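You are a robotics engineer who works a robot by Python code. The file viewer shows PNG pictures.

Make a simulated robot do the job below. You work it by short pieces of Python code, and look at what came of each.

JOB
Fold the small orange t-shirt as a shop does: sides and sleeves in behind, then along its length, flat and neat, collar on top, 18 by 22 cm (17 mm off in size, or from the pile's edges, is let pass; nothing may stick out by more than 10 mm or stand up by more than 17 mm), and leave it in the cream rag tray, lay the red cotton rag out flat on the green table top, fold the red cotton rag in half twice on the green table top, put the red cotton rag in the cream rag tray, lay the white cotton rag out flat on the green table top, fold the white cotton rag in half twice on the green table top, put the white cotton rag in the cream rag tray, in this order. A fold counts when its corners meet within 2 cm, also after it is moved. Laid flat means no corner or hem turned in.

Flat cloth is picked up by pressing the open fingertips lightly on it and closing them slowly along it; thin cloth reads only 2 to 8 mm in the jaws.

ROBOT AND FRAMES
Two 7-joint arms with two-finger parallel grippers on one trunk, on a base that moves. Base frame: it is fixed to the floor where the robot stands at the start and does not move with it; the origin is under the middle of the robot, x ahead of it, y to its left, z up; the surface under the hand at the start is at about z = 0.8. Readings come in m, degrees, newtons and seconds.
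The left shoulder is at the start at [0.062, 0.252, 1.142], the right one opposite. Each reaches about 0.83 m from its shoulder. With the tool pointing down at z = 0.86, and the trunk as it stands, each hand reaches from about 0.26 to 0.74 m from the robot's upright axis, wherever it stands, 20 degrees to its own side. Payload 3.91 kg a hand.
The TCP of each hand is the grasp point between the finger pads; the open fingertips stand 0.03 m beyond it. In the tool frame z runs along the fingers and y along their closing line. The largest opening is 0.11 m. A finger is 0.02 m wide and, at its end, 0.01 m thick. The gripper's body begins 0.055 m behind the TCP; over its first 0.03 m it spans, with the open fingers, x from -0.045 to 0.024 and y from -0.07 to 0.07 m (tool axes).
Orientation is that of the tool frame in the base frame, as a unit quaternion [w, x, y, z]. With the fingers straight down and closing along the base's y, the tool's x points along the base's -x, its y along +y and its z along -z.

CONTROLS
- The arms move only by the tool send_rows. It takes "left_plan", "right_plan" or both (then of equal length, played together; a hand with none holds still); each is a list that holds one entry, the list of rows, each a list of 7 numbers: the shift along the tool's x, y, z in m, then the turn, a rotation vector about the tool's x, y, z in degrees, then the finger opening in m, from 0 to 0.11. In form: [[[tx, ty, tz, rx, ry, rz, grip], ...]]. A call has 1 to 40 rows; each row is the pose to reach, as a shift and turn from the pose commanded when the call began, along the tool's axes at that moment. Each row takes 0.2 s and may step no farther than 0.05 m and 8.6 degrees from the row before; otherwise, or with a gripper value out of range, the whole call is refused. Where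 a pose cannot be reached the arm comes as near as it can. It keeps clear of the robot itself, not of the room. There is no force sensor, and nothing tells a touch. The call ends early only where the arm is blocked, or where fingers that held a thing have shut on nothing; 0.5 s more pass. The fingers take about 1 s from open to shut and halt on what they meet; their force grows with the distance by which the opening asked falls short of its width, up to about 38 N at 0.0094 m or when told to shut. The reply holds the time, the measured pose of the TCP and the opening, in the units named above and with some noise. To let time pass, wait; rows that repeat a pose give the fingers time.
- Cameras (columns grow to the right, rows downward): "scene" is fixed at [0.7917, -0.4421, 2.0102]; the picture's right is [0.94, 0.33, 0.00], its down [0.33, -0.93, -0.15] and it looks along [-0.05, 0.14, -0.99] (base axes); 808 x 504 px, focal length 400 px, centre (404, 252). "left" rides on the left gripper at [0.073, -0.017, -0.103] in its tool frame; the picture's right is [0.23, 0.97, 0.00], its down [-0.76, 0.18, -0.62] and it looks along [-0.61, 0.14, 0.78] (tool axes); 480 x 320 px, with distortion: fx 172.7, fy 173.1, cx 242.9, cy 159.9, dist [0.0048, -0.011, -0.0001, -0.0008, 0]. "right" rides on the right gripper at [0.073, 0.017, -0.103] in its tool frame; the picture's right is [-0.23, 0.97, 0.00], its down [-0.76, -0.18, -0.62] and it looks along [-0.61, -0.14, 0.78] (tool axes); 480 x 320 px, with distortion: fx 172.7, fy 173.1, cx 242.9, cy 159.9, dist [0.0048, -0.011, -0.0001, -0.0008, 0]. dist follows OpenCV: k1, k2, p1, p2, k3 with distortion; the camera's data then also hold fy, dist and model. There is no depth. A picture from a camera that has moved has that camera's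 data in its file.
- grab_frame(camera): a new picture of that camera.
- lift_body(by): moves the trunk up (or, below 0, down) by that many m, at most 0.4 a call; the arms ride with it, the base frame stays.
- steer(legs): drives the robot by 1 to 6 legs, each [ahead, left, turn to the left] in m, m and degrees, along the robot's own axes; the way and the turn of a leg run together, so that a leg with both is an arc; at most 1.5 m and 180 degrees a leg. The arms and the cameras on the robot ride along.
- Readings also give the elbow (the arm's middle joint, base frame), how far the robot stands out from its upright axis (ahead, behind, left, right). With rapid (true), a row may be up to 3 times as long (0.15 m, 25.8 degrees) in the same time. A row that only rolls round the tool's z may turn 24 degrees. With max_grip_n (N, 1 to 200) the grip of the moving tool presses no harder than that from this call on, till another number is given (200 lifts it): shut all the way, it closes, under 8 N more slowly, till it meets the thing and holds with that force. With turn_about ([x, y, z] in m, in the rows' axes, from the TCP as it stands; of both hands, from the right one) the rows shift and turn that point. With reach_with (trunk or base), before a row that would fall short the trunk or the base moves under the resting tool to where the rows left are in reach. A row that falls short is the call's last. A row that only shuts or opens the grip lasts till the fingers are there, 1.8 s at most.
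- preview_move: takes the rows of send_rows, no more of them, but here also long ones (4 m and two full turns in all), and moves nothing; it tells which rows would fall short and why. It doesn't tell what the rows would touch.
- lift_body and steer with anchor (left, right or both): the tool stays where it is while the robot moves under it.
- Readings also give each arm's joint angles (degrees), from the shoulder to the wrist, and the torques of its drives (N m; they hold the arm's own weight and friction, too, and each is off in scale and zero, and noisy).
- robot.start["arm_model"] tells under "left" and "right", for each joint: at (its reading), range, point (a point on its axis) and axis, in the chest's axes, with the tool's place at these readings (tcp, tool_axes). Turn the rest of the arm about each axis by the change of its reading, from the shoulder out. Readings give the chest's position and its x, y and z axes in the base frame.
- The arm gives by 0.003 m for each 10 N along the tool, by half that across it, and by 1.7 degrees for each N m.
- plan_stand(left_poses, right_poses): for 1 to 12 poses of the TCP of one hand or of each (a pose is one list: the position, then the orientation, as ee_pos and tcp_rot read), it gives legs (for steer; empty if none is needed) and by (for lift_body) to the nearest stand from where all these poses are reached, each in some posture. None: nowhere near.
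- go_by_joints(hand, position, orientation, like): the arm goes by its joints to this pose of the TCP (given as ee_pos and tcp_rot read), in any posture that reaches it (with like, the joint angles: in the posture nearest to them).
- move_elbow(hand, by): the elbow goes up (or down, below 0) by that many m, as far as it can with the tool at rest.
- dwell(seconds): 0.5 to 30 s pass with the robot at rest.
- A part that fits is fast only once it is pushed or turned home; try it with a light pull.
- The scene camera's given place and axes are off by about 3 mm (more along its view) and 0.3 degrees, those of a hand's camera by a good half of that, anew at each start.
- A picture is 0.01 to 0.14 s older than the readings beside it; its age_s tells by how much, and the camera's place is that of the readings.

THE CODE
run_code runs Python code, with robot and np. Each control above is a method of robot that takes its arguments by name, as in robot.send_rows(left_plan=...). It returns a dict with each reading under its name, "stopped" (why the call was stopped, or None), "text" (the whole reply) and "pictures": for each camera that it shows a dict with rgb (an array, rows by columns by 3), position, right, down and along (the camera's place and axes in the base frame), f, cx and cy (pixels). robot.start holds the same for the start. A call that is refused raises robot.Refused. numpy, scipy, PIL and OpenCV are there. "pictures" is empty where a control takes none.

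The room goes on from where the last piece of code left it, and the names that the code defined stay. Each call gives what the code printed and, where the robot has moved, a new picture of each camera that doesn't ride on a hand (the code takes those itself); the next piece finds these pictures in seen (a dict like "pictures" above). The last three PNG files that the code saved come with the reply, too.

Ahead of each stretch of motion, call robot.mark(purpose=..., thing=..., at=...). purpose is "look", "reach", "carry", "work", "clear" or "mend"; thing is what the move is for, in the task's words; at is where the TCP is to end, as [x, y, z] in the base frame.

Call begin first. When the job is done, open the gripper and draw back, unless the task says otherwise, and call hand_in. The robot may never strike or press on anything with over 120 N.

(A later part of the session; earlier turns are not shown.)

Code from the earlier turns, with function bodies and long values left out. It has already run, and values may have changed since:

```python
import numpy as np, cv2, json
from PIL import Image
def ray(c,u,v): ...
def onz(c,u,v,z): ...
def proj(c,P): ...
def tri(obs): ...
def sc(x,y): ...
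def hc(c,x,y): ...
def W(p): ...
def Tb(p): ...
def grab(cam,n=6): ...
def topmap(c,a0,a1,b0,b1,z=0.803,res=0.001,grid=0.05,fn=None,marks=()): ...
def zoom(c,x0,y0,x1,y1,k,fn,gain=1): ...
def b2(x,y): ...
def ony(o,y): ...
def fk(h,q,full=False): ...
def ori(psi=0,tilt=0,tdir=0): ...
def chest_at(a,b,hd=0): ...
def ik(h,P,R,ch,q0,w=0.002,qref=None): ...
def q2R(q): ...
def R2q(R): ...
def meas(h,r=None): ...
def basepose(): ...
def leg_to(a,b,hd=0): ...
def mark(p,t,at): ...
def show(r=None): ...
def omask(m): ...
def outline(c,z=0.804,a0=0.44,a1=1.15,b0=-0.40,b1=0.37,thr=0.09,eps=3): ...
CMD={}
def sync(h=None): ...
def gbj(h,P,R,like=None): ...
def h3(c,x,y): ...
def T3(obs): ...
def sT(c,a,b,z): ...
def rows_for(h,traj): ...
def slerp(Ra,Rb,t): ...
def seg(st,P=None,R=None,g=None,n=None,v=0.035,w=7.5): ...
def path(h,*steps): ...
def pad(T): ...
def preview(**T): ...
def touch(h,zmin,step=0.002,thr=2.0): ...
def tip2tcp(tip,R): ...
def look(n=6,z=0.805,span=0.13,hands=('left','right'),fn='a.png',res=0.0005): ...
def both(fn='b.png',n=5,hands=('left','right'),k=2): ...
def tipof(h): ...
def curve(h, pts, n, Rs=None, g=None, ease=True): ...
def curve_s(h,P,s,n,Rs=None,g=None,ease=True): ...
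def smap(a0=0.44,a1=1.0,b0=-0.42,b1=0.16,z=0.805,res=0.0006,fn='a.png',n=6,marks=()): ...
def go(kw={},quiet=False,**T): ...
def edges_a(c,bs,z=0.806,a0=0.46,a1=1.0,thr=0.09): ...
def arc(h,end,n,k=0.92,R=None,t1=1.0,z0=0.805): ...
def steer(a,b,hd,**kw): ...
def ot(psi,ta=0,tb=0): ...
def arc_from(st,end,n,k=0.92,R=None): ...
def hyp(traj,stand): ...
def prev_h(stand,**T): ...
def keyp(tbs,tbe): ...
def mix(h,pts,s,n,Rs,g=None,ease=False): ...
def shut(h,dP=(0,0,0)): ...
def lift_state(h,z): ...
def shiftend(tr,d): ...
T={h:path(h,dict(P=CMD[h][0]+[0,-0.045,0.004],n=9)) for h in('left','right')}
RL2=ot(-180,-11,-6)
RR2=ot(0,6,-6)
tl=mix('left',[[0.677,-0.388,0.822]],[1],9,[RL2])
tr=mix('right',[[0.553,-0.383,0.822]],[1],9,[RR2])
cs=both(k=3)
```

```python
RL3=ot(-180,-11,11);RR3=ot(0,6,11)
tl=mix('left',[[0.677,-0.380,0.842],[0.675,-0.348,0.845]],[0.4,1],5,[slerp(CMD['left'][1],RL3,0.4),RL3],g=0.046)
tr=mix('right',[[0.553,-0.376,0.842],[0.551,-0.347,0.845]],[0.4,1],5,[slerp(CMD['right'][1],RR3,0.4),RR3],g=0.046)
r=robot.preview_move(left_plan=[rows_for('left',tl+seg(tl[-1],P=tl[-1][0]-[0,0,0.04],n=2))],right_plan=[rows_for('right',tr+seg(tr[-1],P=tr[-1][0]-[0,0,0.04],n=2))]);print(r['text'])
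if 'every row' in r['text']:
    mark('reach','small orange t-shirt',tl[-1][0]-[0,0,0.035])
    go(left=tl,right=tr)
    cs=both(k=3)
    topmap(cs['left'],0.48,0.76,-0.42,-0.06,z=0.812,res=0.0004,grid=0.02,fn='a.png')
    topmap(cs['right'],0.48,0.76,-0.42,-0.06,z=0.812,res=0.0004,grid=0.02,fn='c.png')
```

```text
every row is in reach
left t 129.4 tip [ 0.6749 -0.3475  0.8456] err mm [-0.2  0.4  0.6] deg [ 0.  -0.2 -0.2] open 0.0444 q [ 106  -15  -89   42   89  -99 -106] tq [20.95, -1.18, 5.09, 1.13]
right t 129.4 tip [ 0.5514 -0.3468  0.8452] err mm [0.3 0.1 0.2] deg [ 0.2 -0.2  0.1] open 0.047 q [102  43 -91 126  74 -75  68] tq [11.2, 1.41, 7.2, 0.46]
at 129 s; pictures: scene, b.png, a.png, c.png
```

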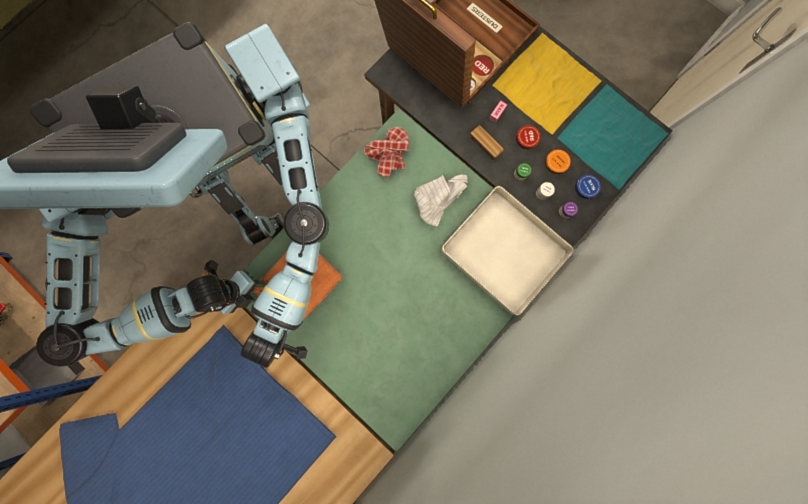

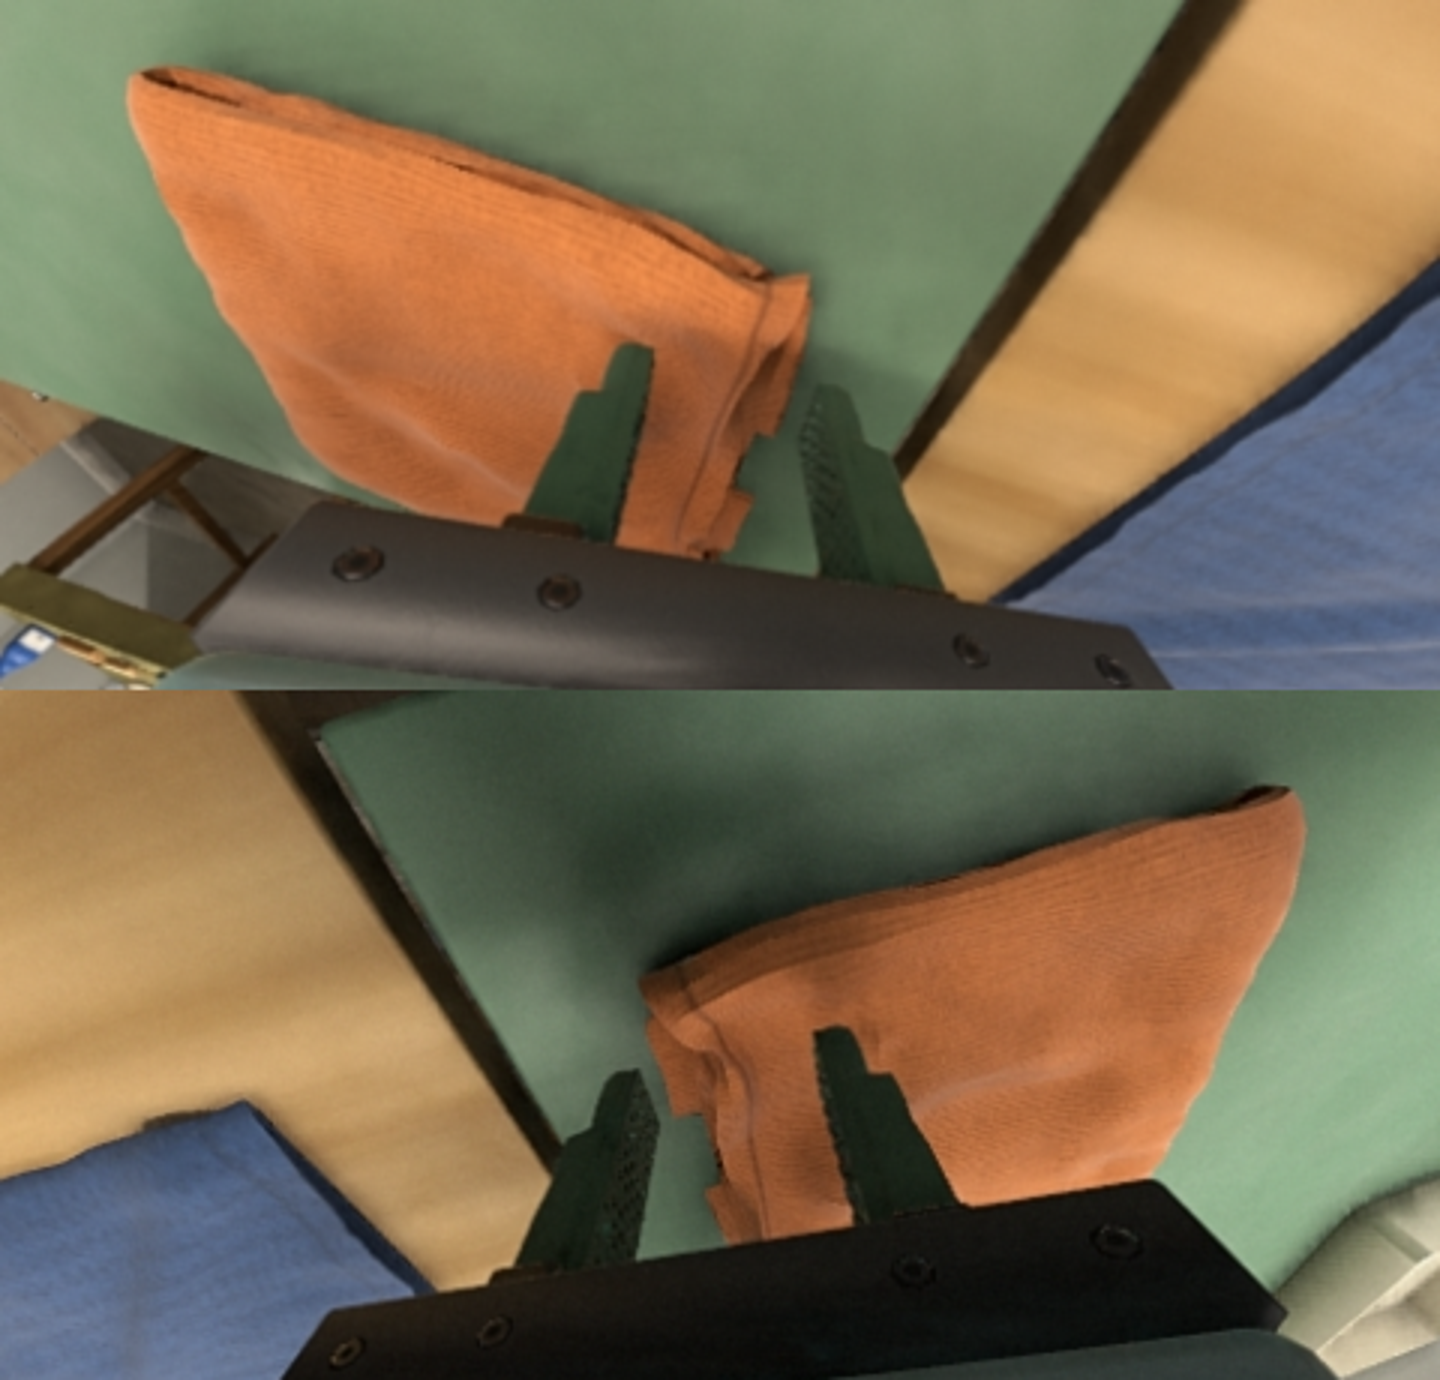

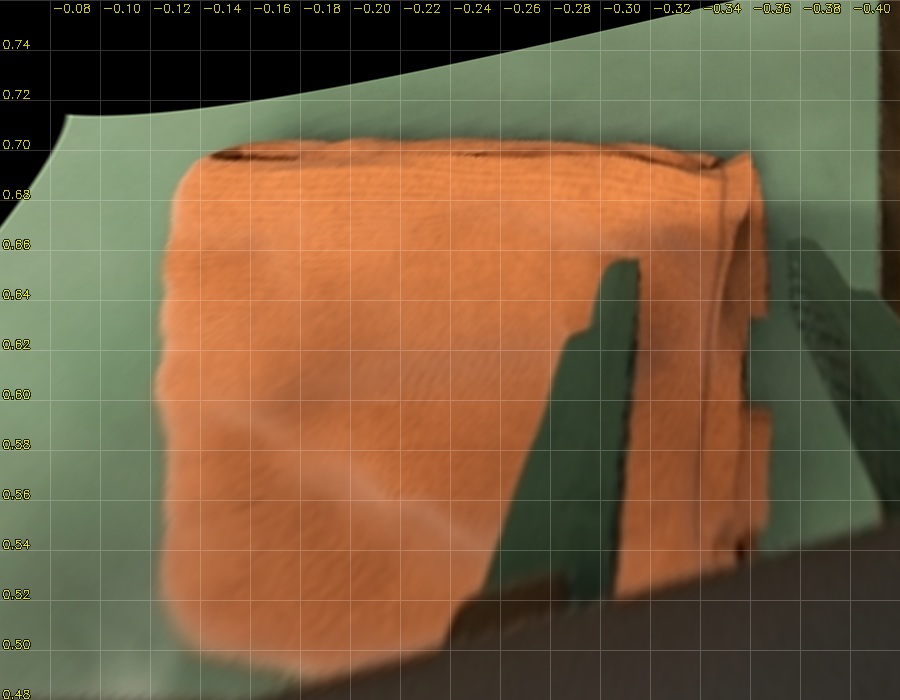

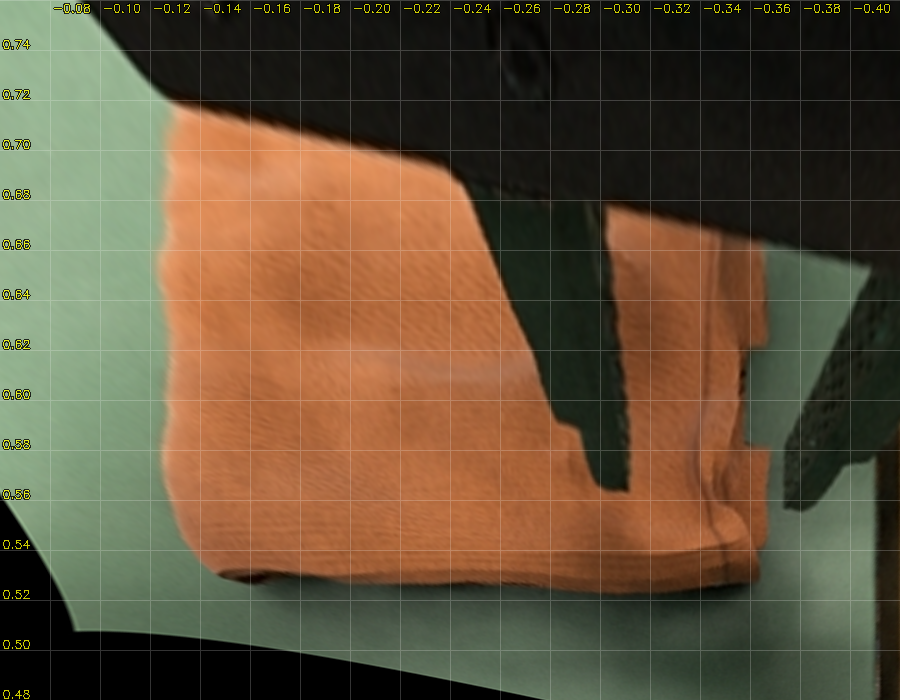

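```python
go(left=path('left',dict(P=tip2tcp([0.675,-0.349,0.8065],RL3),n=5)),right=path('right',dict(P=tip2tcp([0.551,-0.348,0.8055],RR3),n=5)))
both(k=2,fn='a.png');
go(left=shut('left',(0,0,-0.001)),right=shut('right',(0,0,-0.001)))
both(k=3);
```

```text
left t 131.0 tip [ 0.675  -0.3477  0.8103] err mm [0.1 1.2 3.8] deg [ 0.1  0.1 -0.1] open 0.0461 q [ 103  -17  -90   37   86  -96 -110] tq [16.49, -2.68, 3.3, 1.36]
right t 131.0 tip [ 0.5513 -0.3474  0.8094] err mm [0.1 0.7 3.9] deg [-0.3 -0.4  0.1] open 0.047 q [ 98  42 -93 124  69 -73  67] tq [8.81, 0.29, 4.18, 0.89]
left t 137.6 tip [ 0.6749 -0.348   0.8095] err mm [-0.1  0.8  4. ] deg [ 0.4  0.  -0. ] open 0.0074 q [ 103  -17  -90   36   86  -96 -110] tq [16.33, -1.66, 3.24, 1.53]
right t 137.6 tip [ 0.5514 -0.3458  0.8081] err mm [0.4 1.9 3.5] deg [ 0.4 -0.1  0.2] open 0.0079 q [ 98  42 -93 124  70 -72  67] tq [9.46, 2.84, 4.26, 0.13]
at 138 s; pictures: scene, a.png, b.png
```

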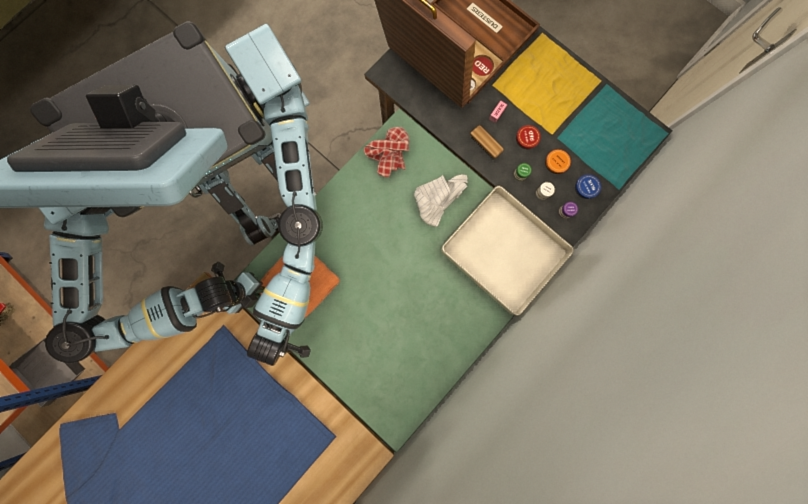

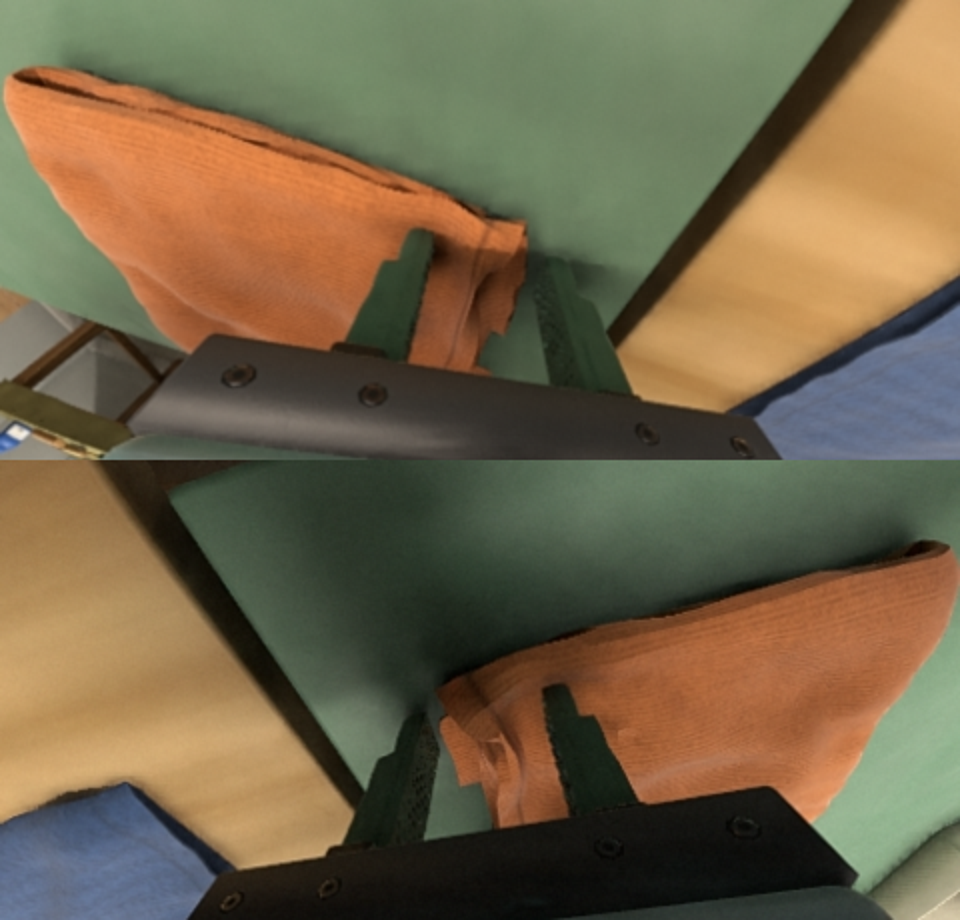

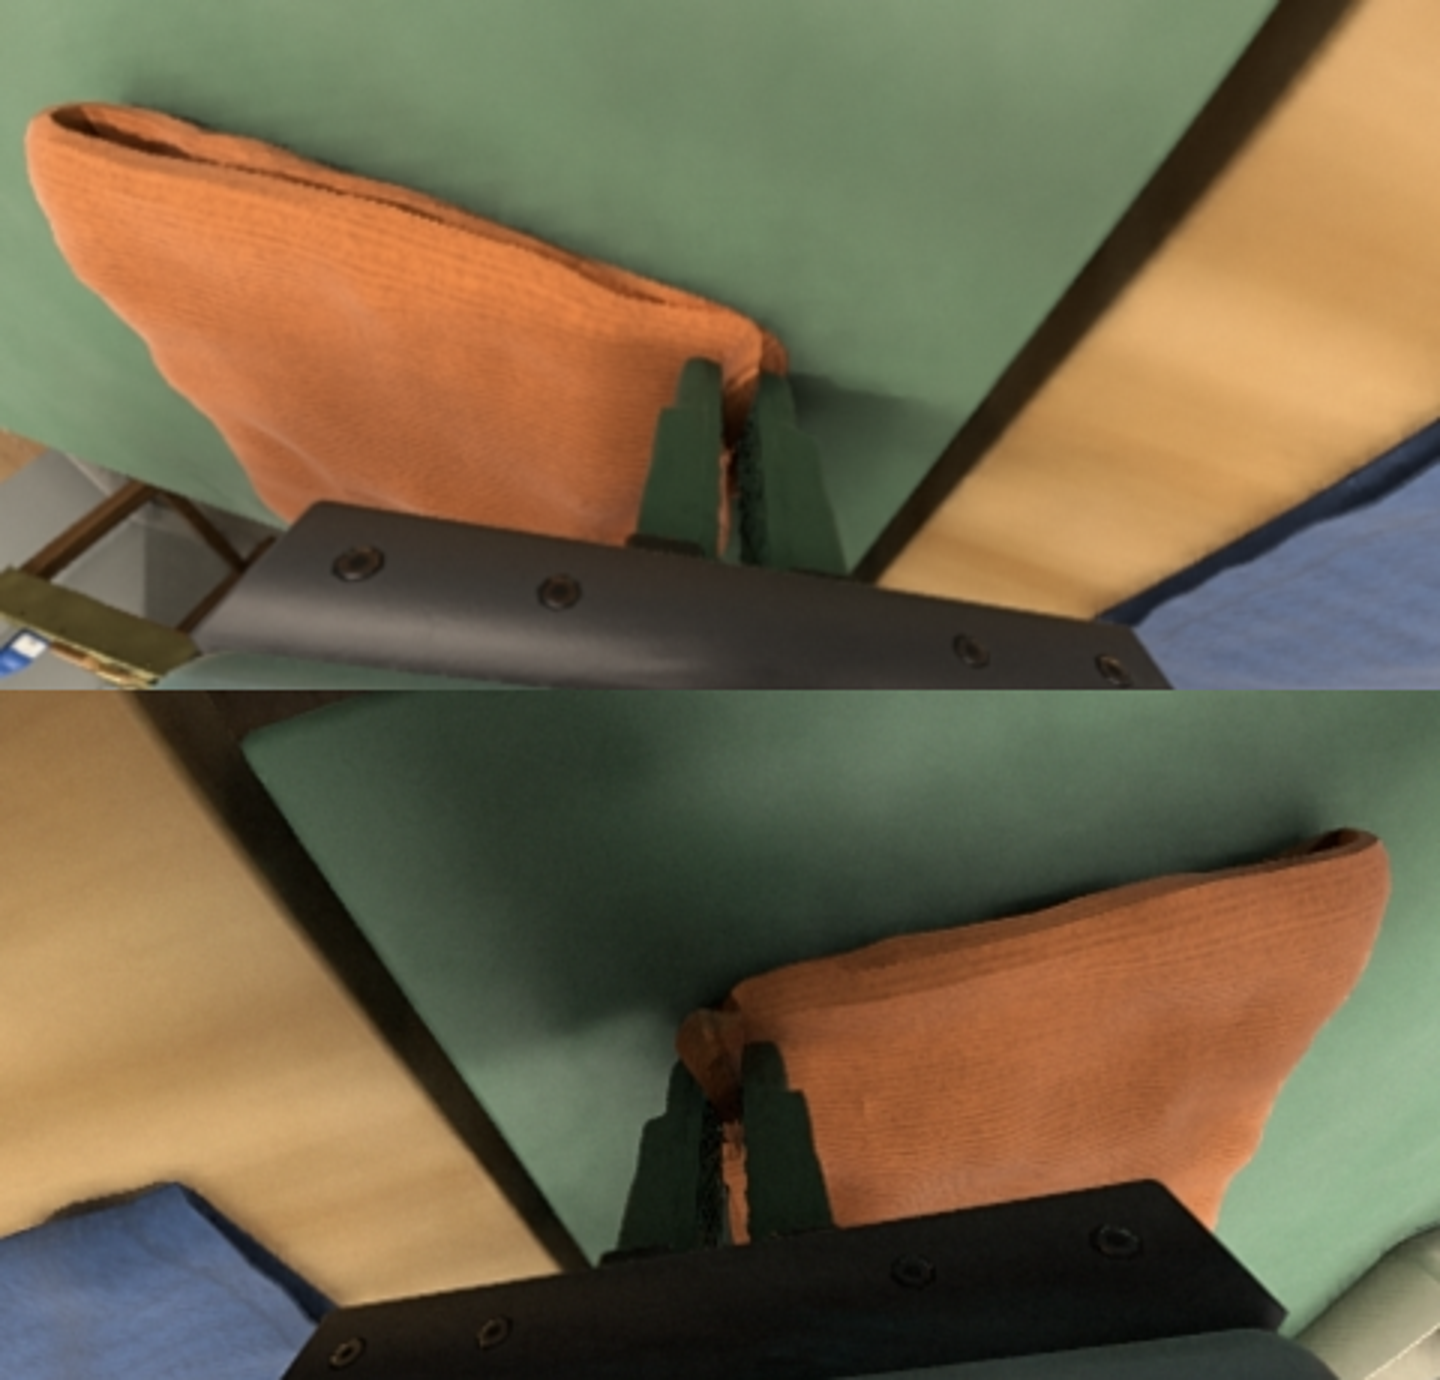

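```python
mark('carry','small orange t-shirt',[0.92,0.32,0.85])
tl=mix('left',[[0.675,-0.338,0.852]],[1],5,[ot(-180,-11,8)]);tr=mix('right',[[0.551,-0.337,0.852]],[1],5,[ot(0,6,8)])
go(left=tl,right=tr)
cs=both(k=3)
```

```text
left t 139.1 tip [ 0.675  -0.338   0.8524] err mm [ 0.1 -0.1  0.3] deg [0.3 0.2 0.1] open 0.0048 q [ 106   -9  -86   52   88  -98 -103] tq [20.94, -0.41, 6.02, 1.72]
right t 139.1 tip [ 0.5513 -0.3371  0.8523] err mm [ 0.3 -0.   0.4] deg [-0.1  0.  -0.1] open 0.0072 q [104  39 -91 126  74 -79  72] tq [11.78, 0.57, 7.36, 0.49]
at 139 s; pictures: scene, b.png
```

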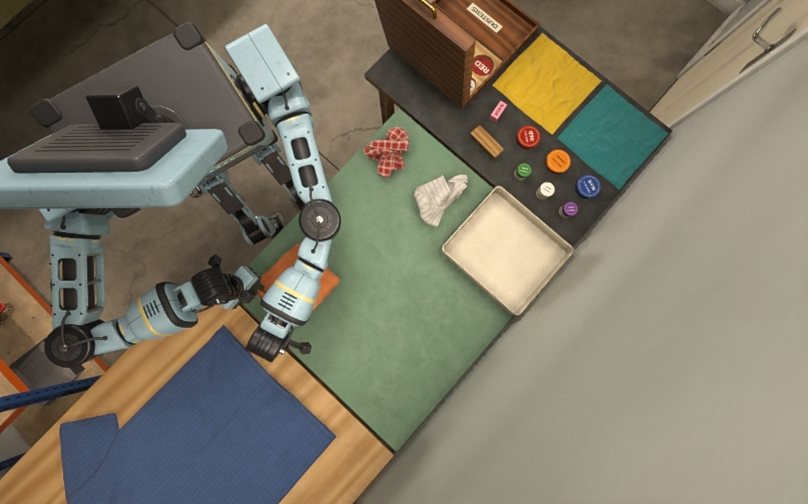

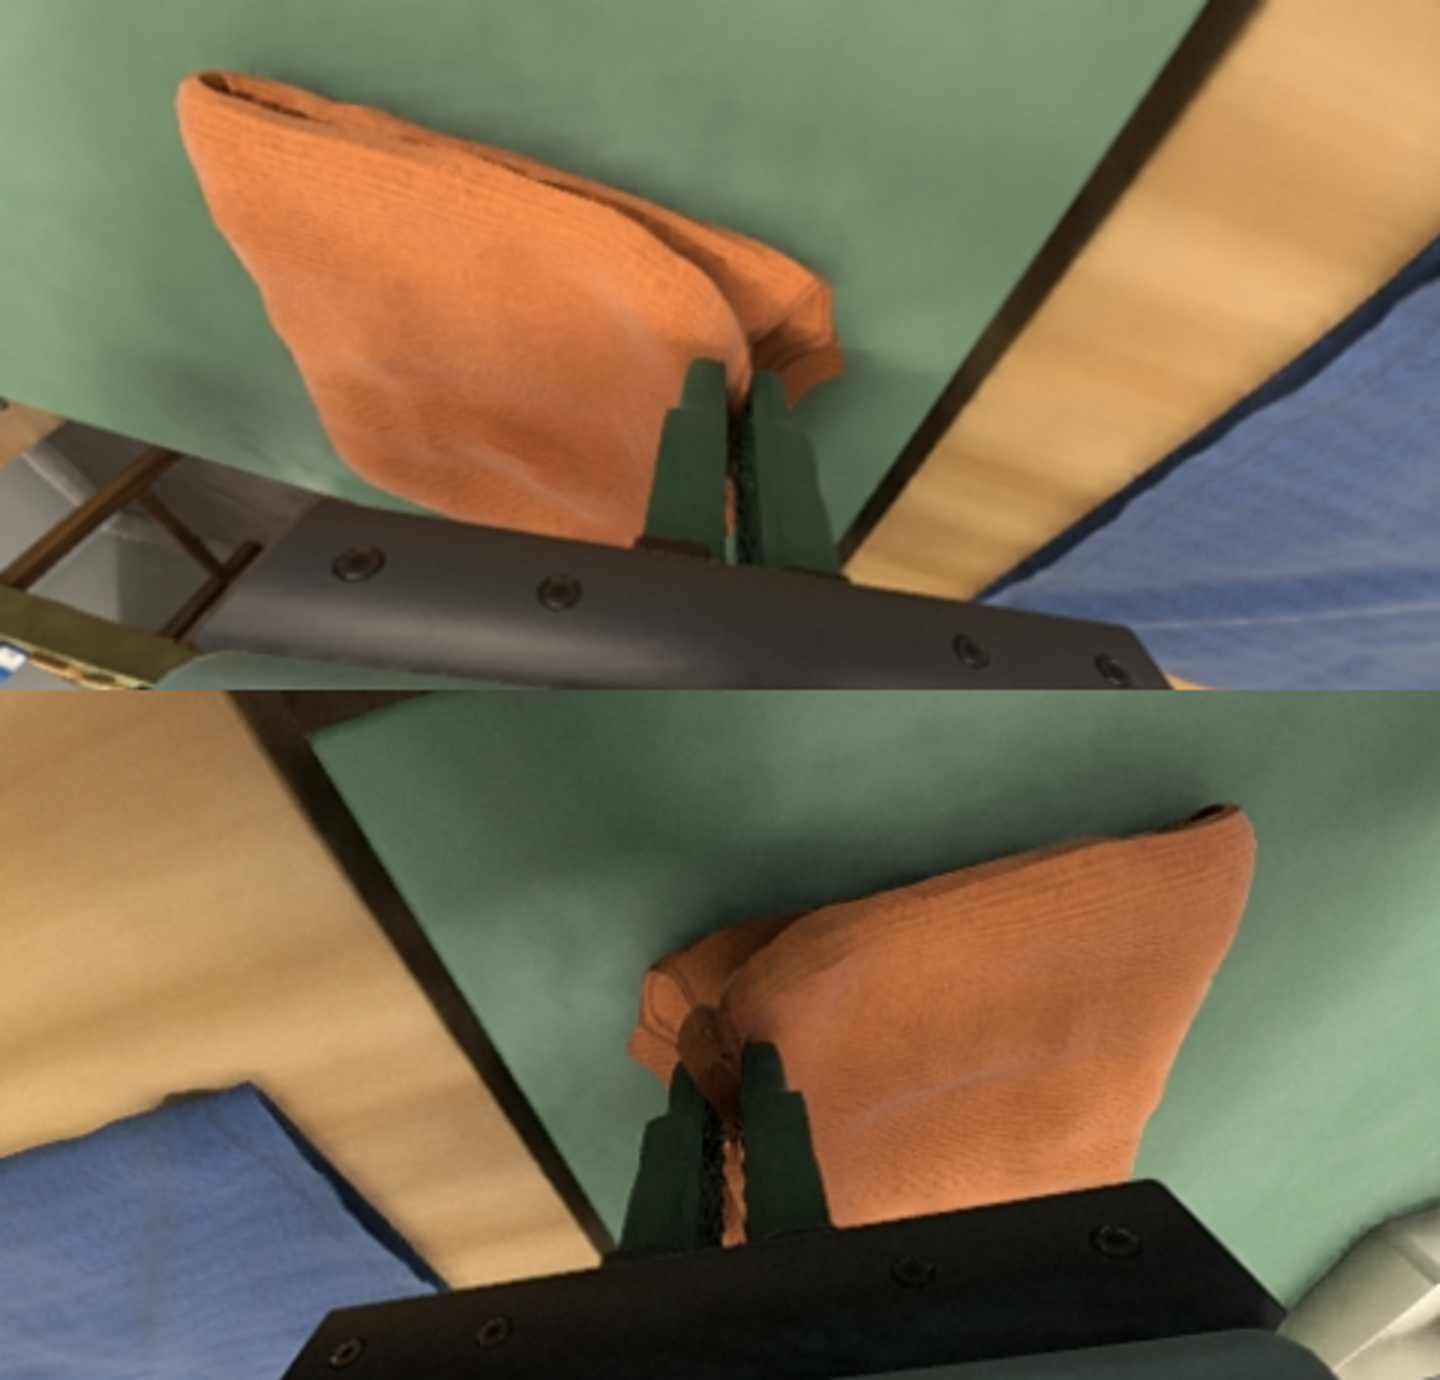

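```python
show()
for h in CMD: print(h,tipof(h).round(4),CMD[h][2])
cs={h:grab(h,10) for h in('left','right')}
topmap(cs['left'],0.48,0.76,-0.42,-0.06,z=0.805,res=0.0004,grid=0.02,fn='a.png')
topmap(cs['right'],0.48,0.76,-0.42,-0.06,z=0.805,res=0.0004,grid=0.02,fn='c.png')
S=smap(0.45,0.8,-0.45,-0.05,res=0.0004,fn='b.png')
```

```text
t 139.1 stopped None base [  0.202  -0.137 -15.9  ] chest [ 0.247 -0.149  1.151]
  left [ 0.6808 -0.3423  0.8815] z [-0.19  0.14 -0.97] x [ 0.98  0.02 -0.19] open 0.0048 q [105.7, -9.1, -86.4, 51.5, 87.6, -98.2, -102.9] elb [ 0.62 -0.08  1.08]
  right [ 0.5482 -0.3412  0.8819] z [ 0.1   0.14 -0.99] x [-0.99  0.01 -0.1 ] open 0.0072 q [104.2, 39.1, -91.2, 126.5, 73.9, -79.1, 72.1] elb [ 0.4  -0.65  1.08]
left [ 0.675 -0.338  0.852] 0.0
right [ 0.551 -0.337  0.852] 0.0
at 139 s; pictures: a.png, c.png, b.png
```

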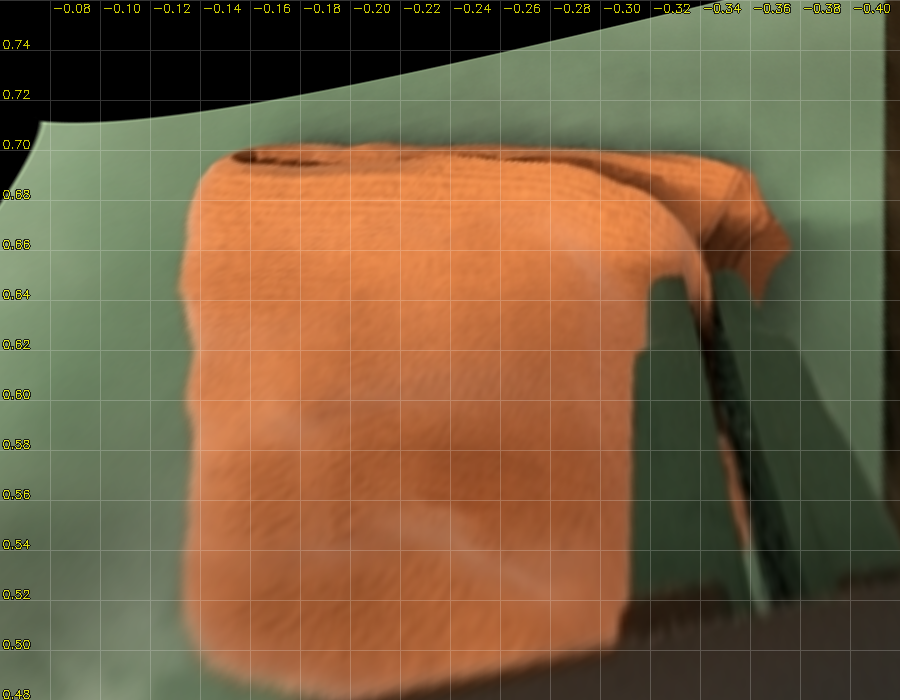

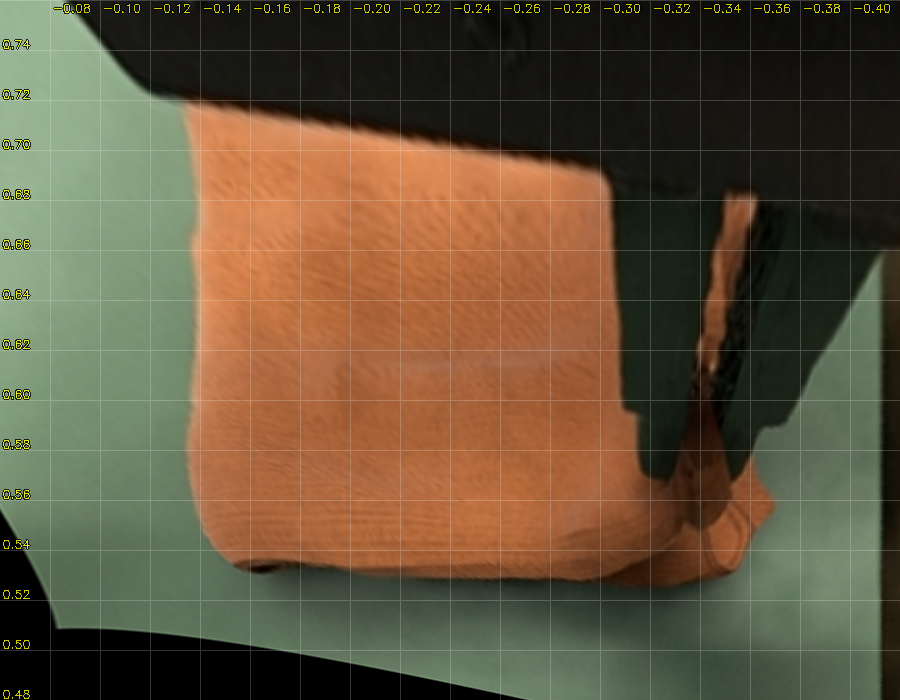

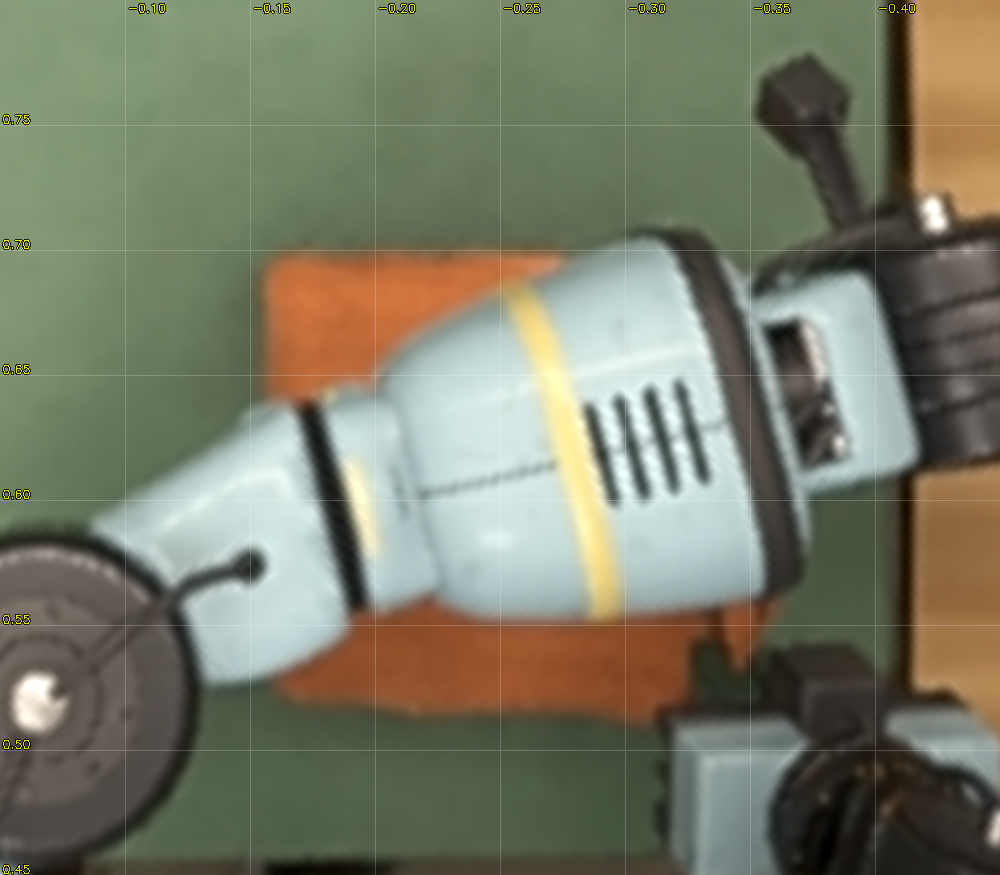

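```python
mark('mend','small orange t-shirt',[0.677,-0.392,0.852])
RLa=ot(-180,-11,3);RRa=ot(0,6,3)
tl=mix('left',[[0.676,-0.338,0.822]],[1],4,[RLa]);tr=mix('right',[[0.551,-0.336,0.822]],[1],4,[RRa])
tl+=seg(tl[-1],P=tip2tcp([0.676,-0.358,0.822],ot(-180,-11,0)),R=ot(-180,-11,0),g=0.048,n=4)
tr+=seg(tr[-1],P=tip2tcp([0.551,-0.356,0.822],ot(0,6,0)),R=ot(0,6,0),g=0.048,n=4)
go(left=tl,right=tr)
cs=both(k=3)
```

```text
left t 141.1 tip [ 0.676  -0.3579  0.8219] err mm [ 0.1  0.1 -0.1] deg [0.1 0.1 0.1] open 0.048 q [ 103   -7  -87   54   87  -89 -104] tq [21.09, -1.16, 6.0, 1.7]
right t 141.1 tip [ 0.551  -0.3559  0.8222] err mm [-0.   0.1  0.2] deg [ 0.1 -0.1 -0.1] open 0.0475 q [103  37 -95 125  68 -84  74] tq [11.95, -0.06, 6.73, 1.27]
at 141 s; pictures: scene, b.png
```

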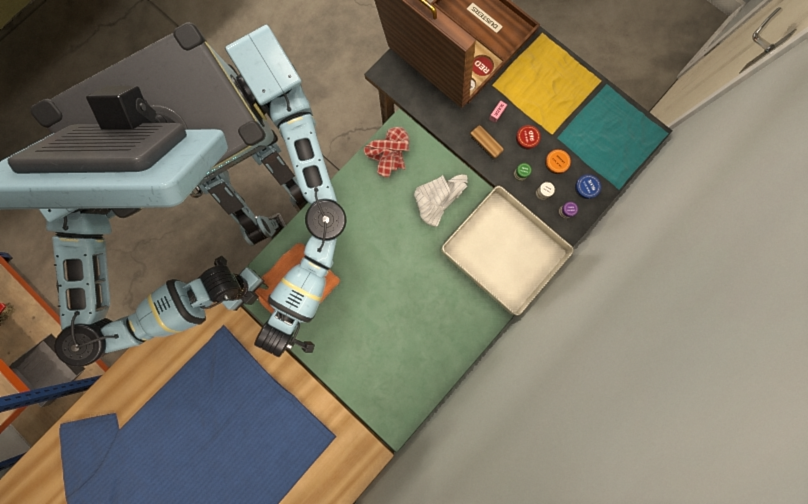

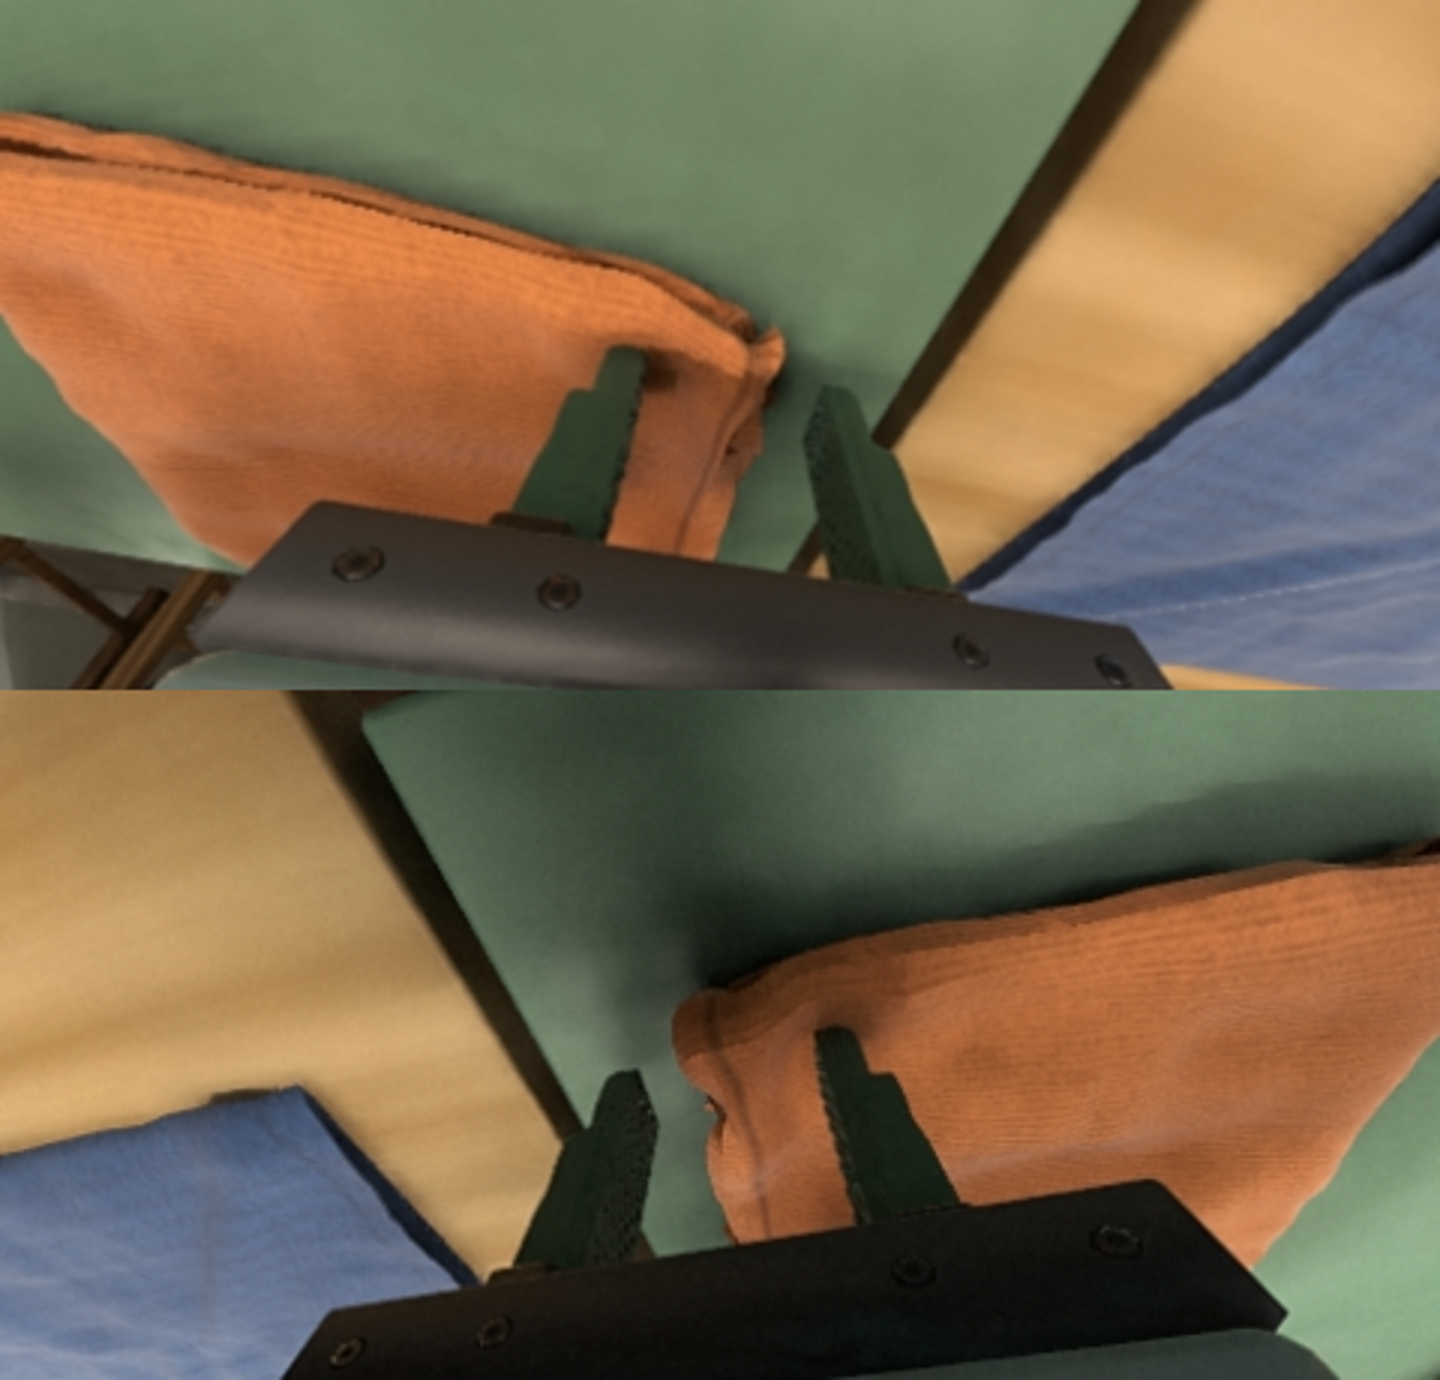

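```python
cs={h:grab(h,15) for h in('left','right')}
zoom(cs['left'],170,80,290,200,8,'a.png',1.15);zoom(cs['right'],195,80,315,200,8,'b.png',1.4)
ims=[]
for h in cs:
    topmap(cs[h],0.50,0.73,-0.41,-0.27,z=0.812,res=0.00025,grid=0.02,fn='t.png');ims.append(np.array(Image.open('t.png')))
Image.fromarray(np.hstack(ims)).save('c.png')
import os;os.remove('t.png')
```

```text
at 141 s; pictures: a.png, b.png, c.png
```

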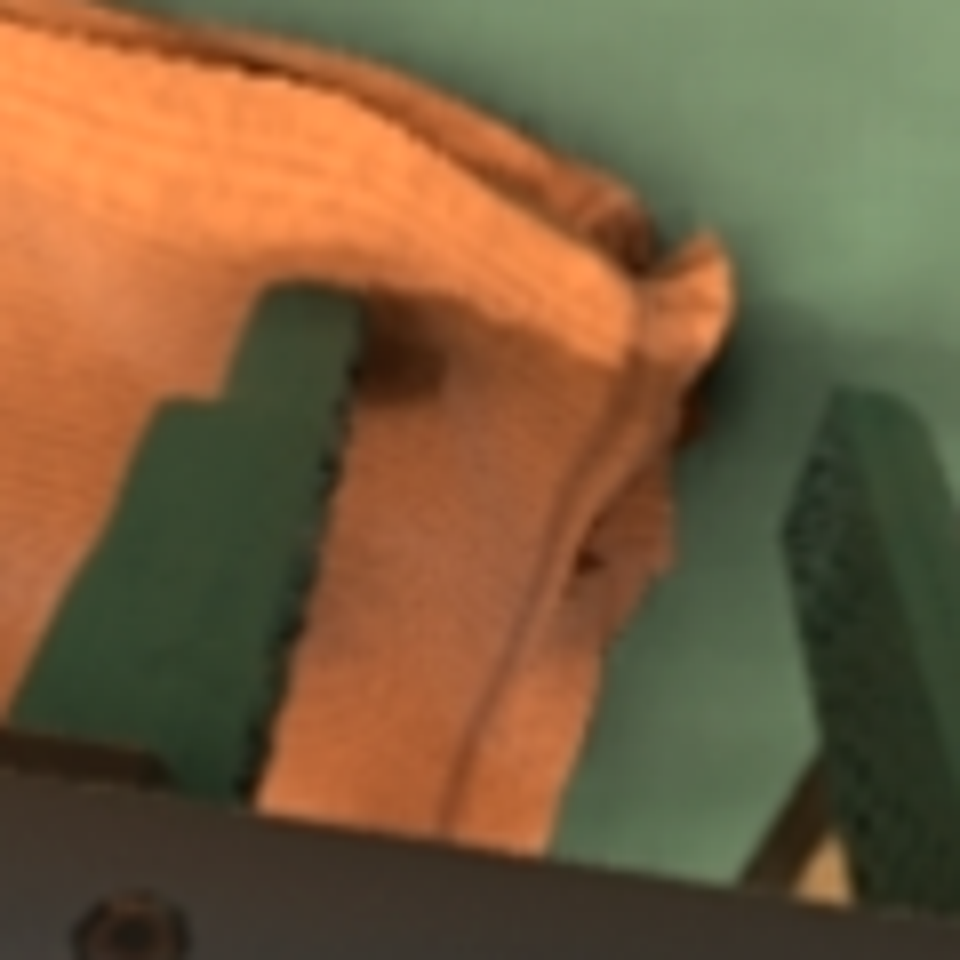

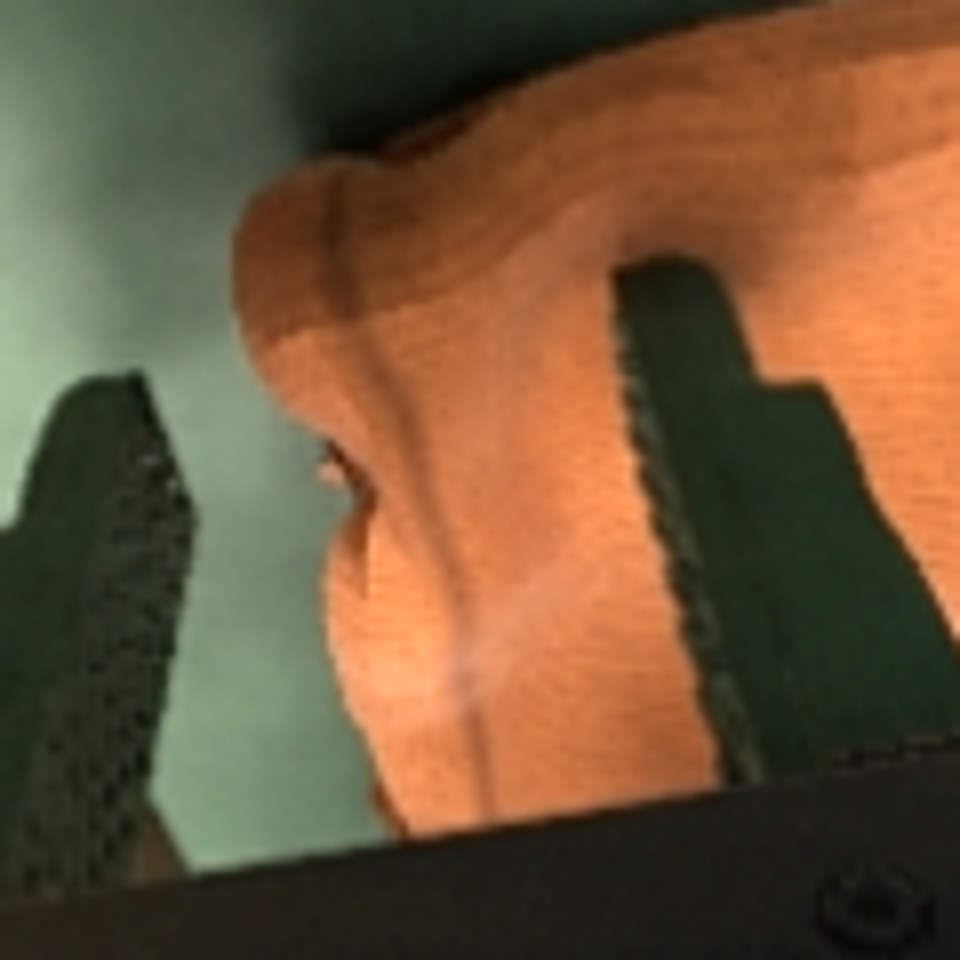

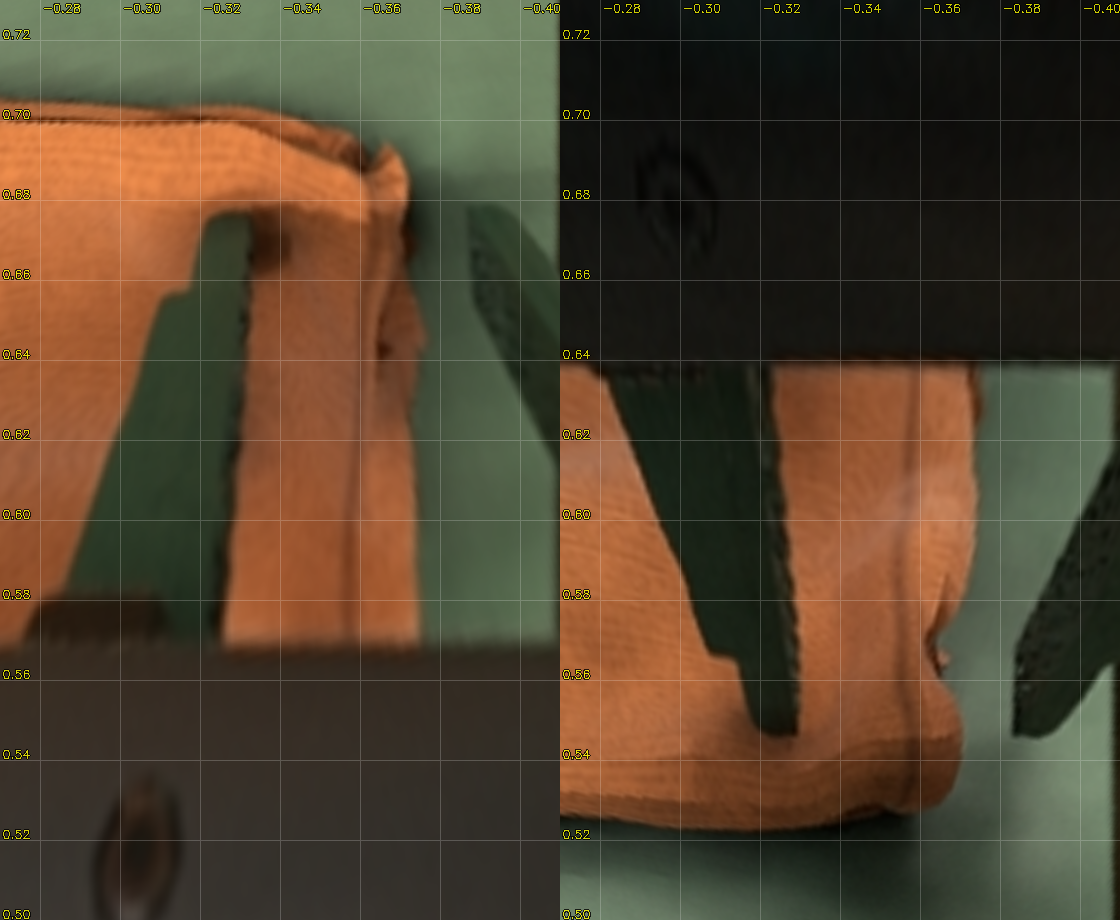

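```python
RLb=ot(-180,-11,2);RRb=ot(0,6,2)
mark('reach','small orange t-shirt',tip2tcp([0.672,-0.333,0.809],RLb))
tl=mix('left',[[0.675,-0.356,0.842],[0.672,-0.333,0.842],[0.672,-0.333,0.809]],[0.25,0.5,1],9,[CMD['left'][1],RLb,RLb],g=0.053)
tr=mix('right',[[0.551,-0.354,0.842],[0.552,-0.330,0.842],[0.552,-0.330,0.8075]],[0.25,0.5,1],9,[CMD['right'][1],RRb,RRb],g=0.053)
for t in(tl,tr):
    for i,x in enumerate(t): x[2]=0.048 if i<2 else 0.053
go(left=tl,right=tr)
cs=both(k=3)
```

```text
left t 143.3 tip [ 0.6725 -0.3328  0.8116] err mm [0.5 0.2 2.6] deg [0.1 0.1 0.1] open 0.053 q [ 101   -3  -87   59   85  -90 -102] tq [17.49, -1.46, 4.79, 1.76]
right t 143.3 tip [ 0.5526 -0.3294  0.8104] err mm [0.4 0.6 2.9] deg [ 0.1 -0.4 -0.1] open 0.0526 q [101  33 -96 123  66 -82  76] tq [9.37, 1.67, 4.56, 0.85]
at 143 s; pictures: scene, b.png
```

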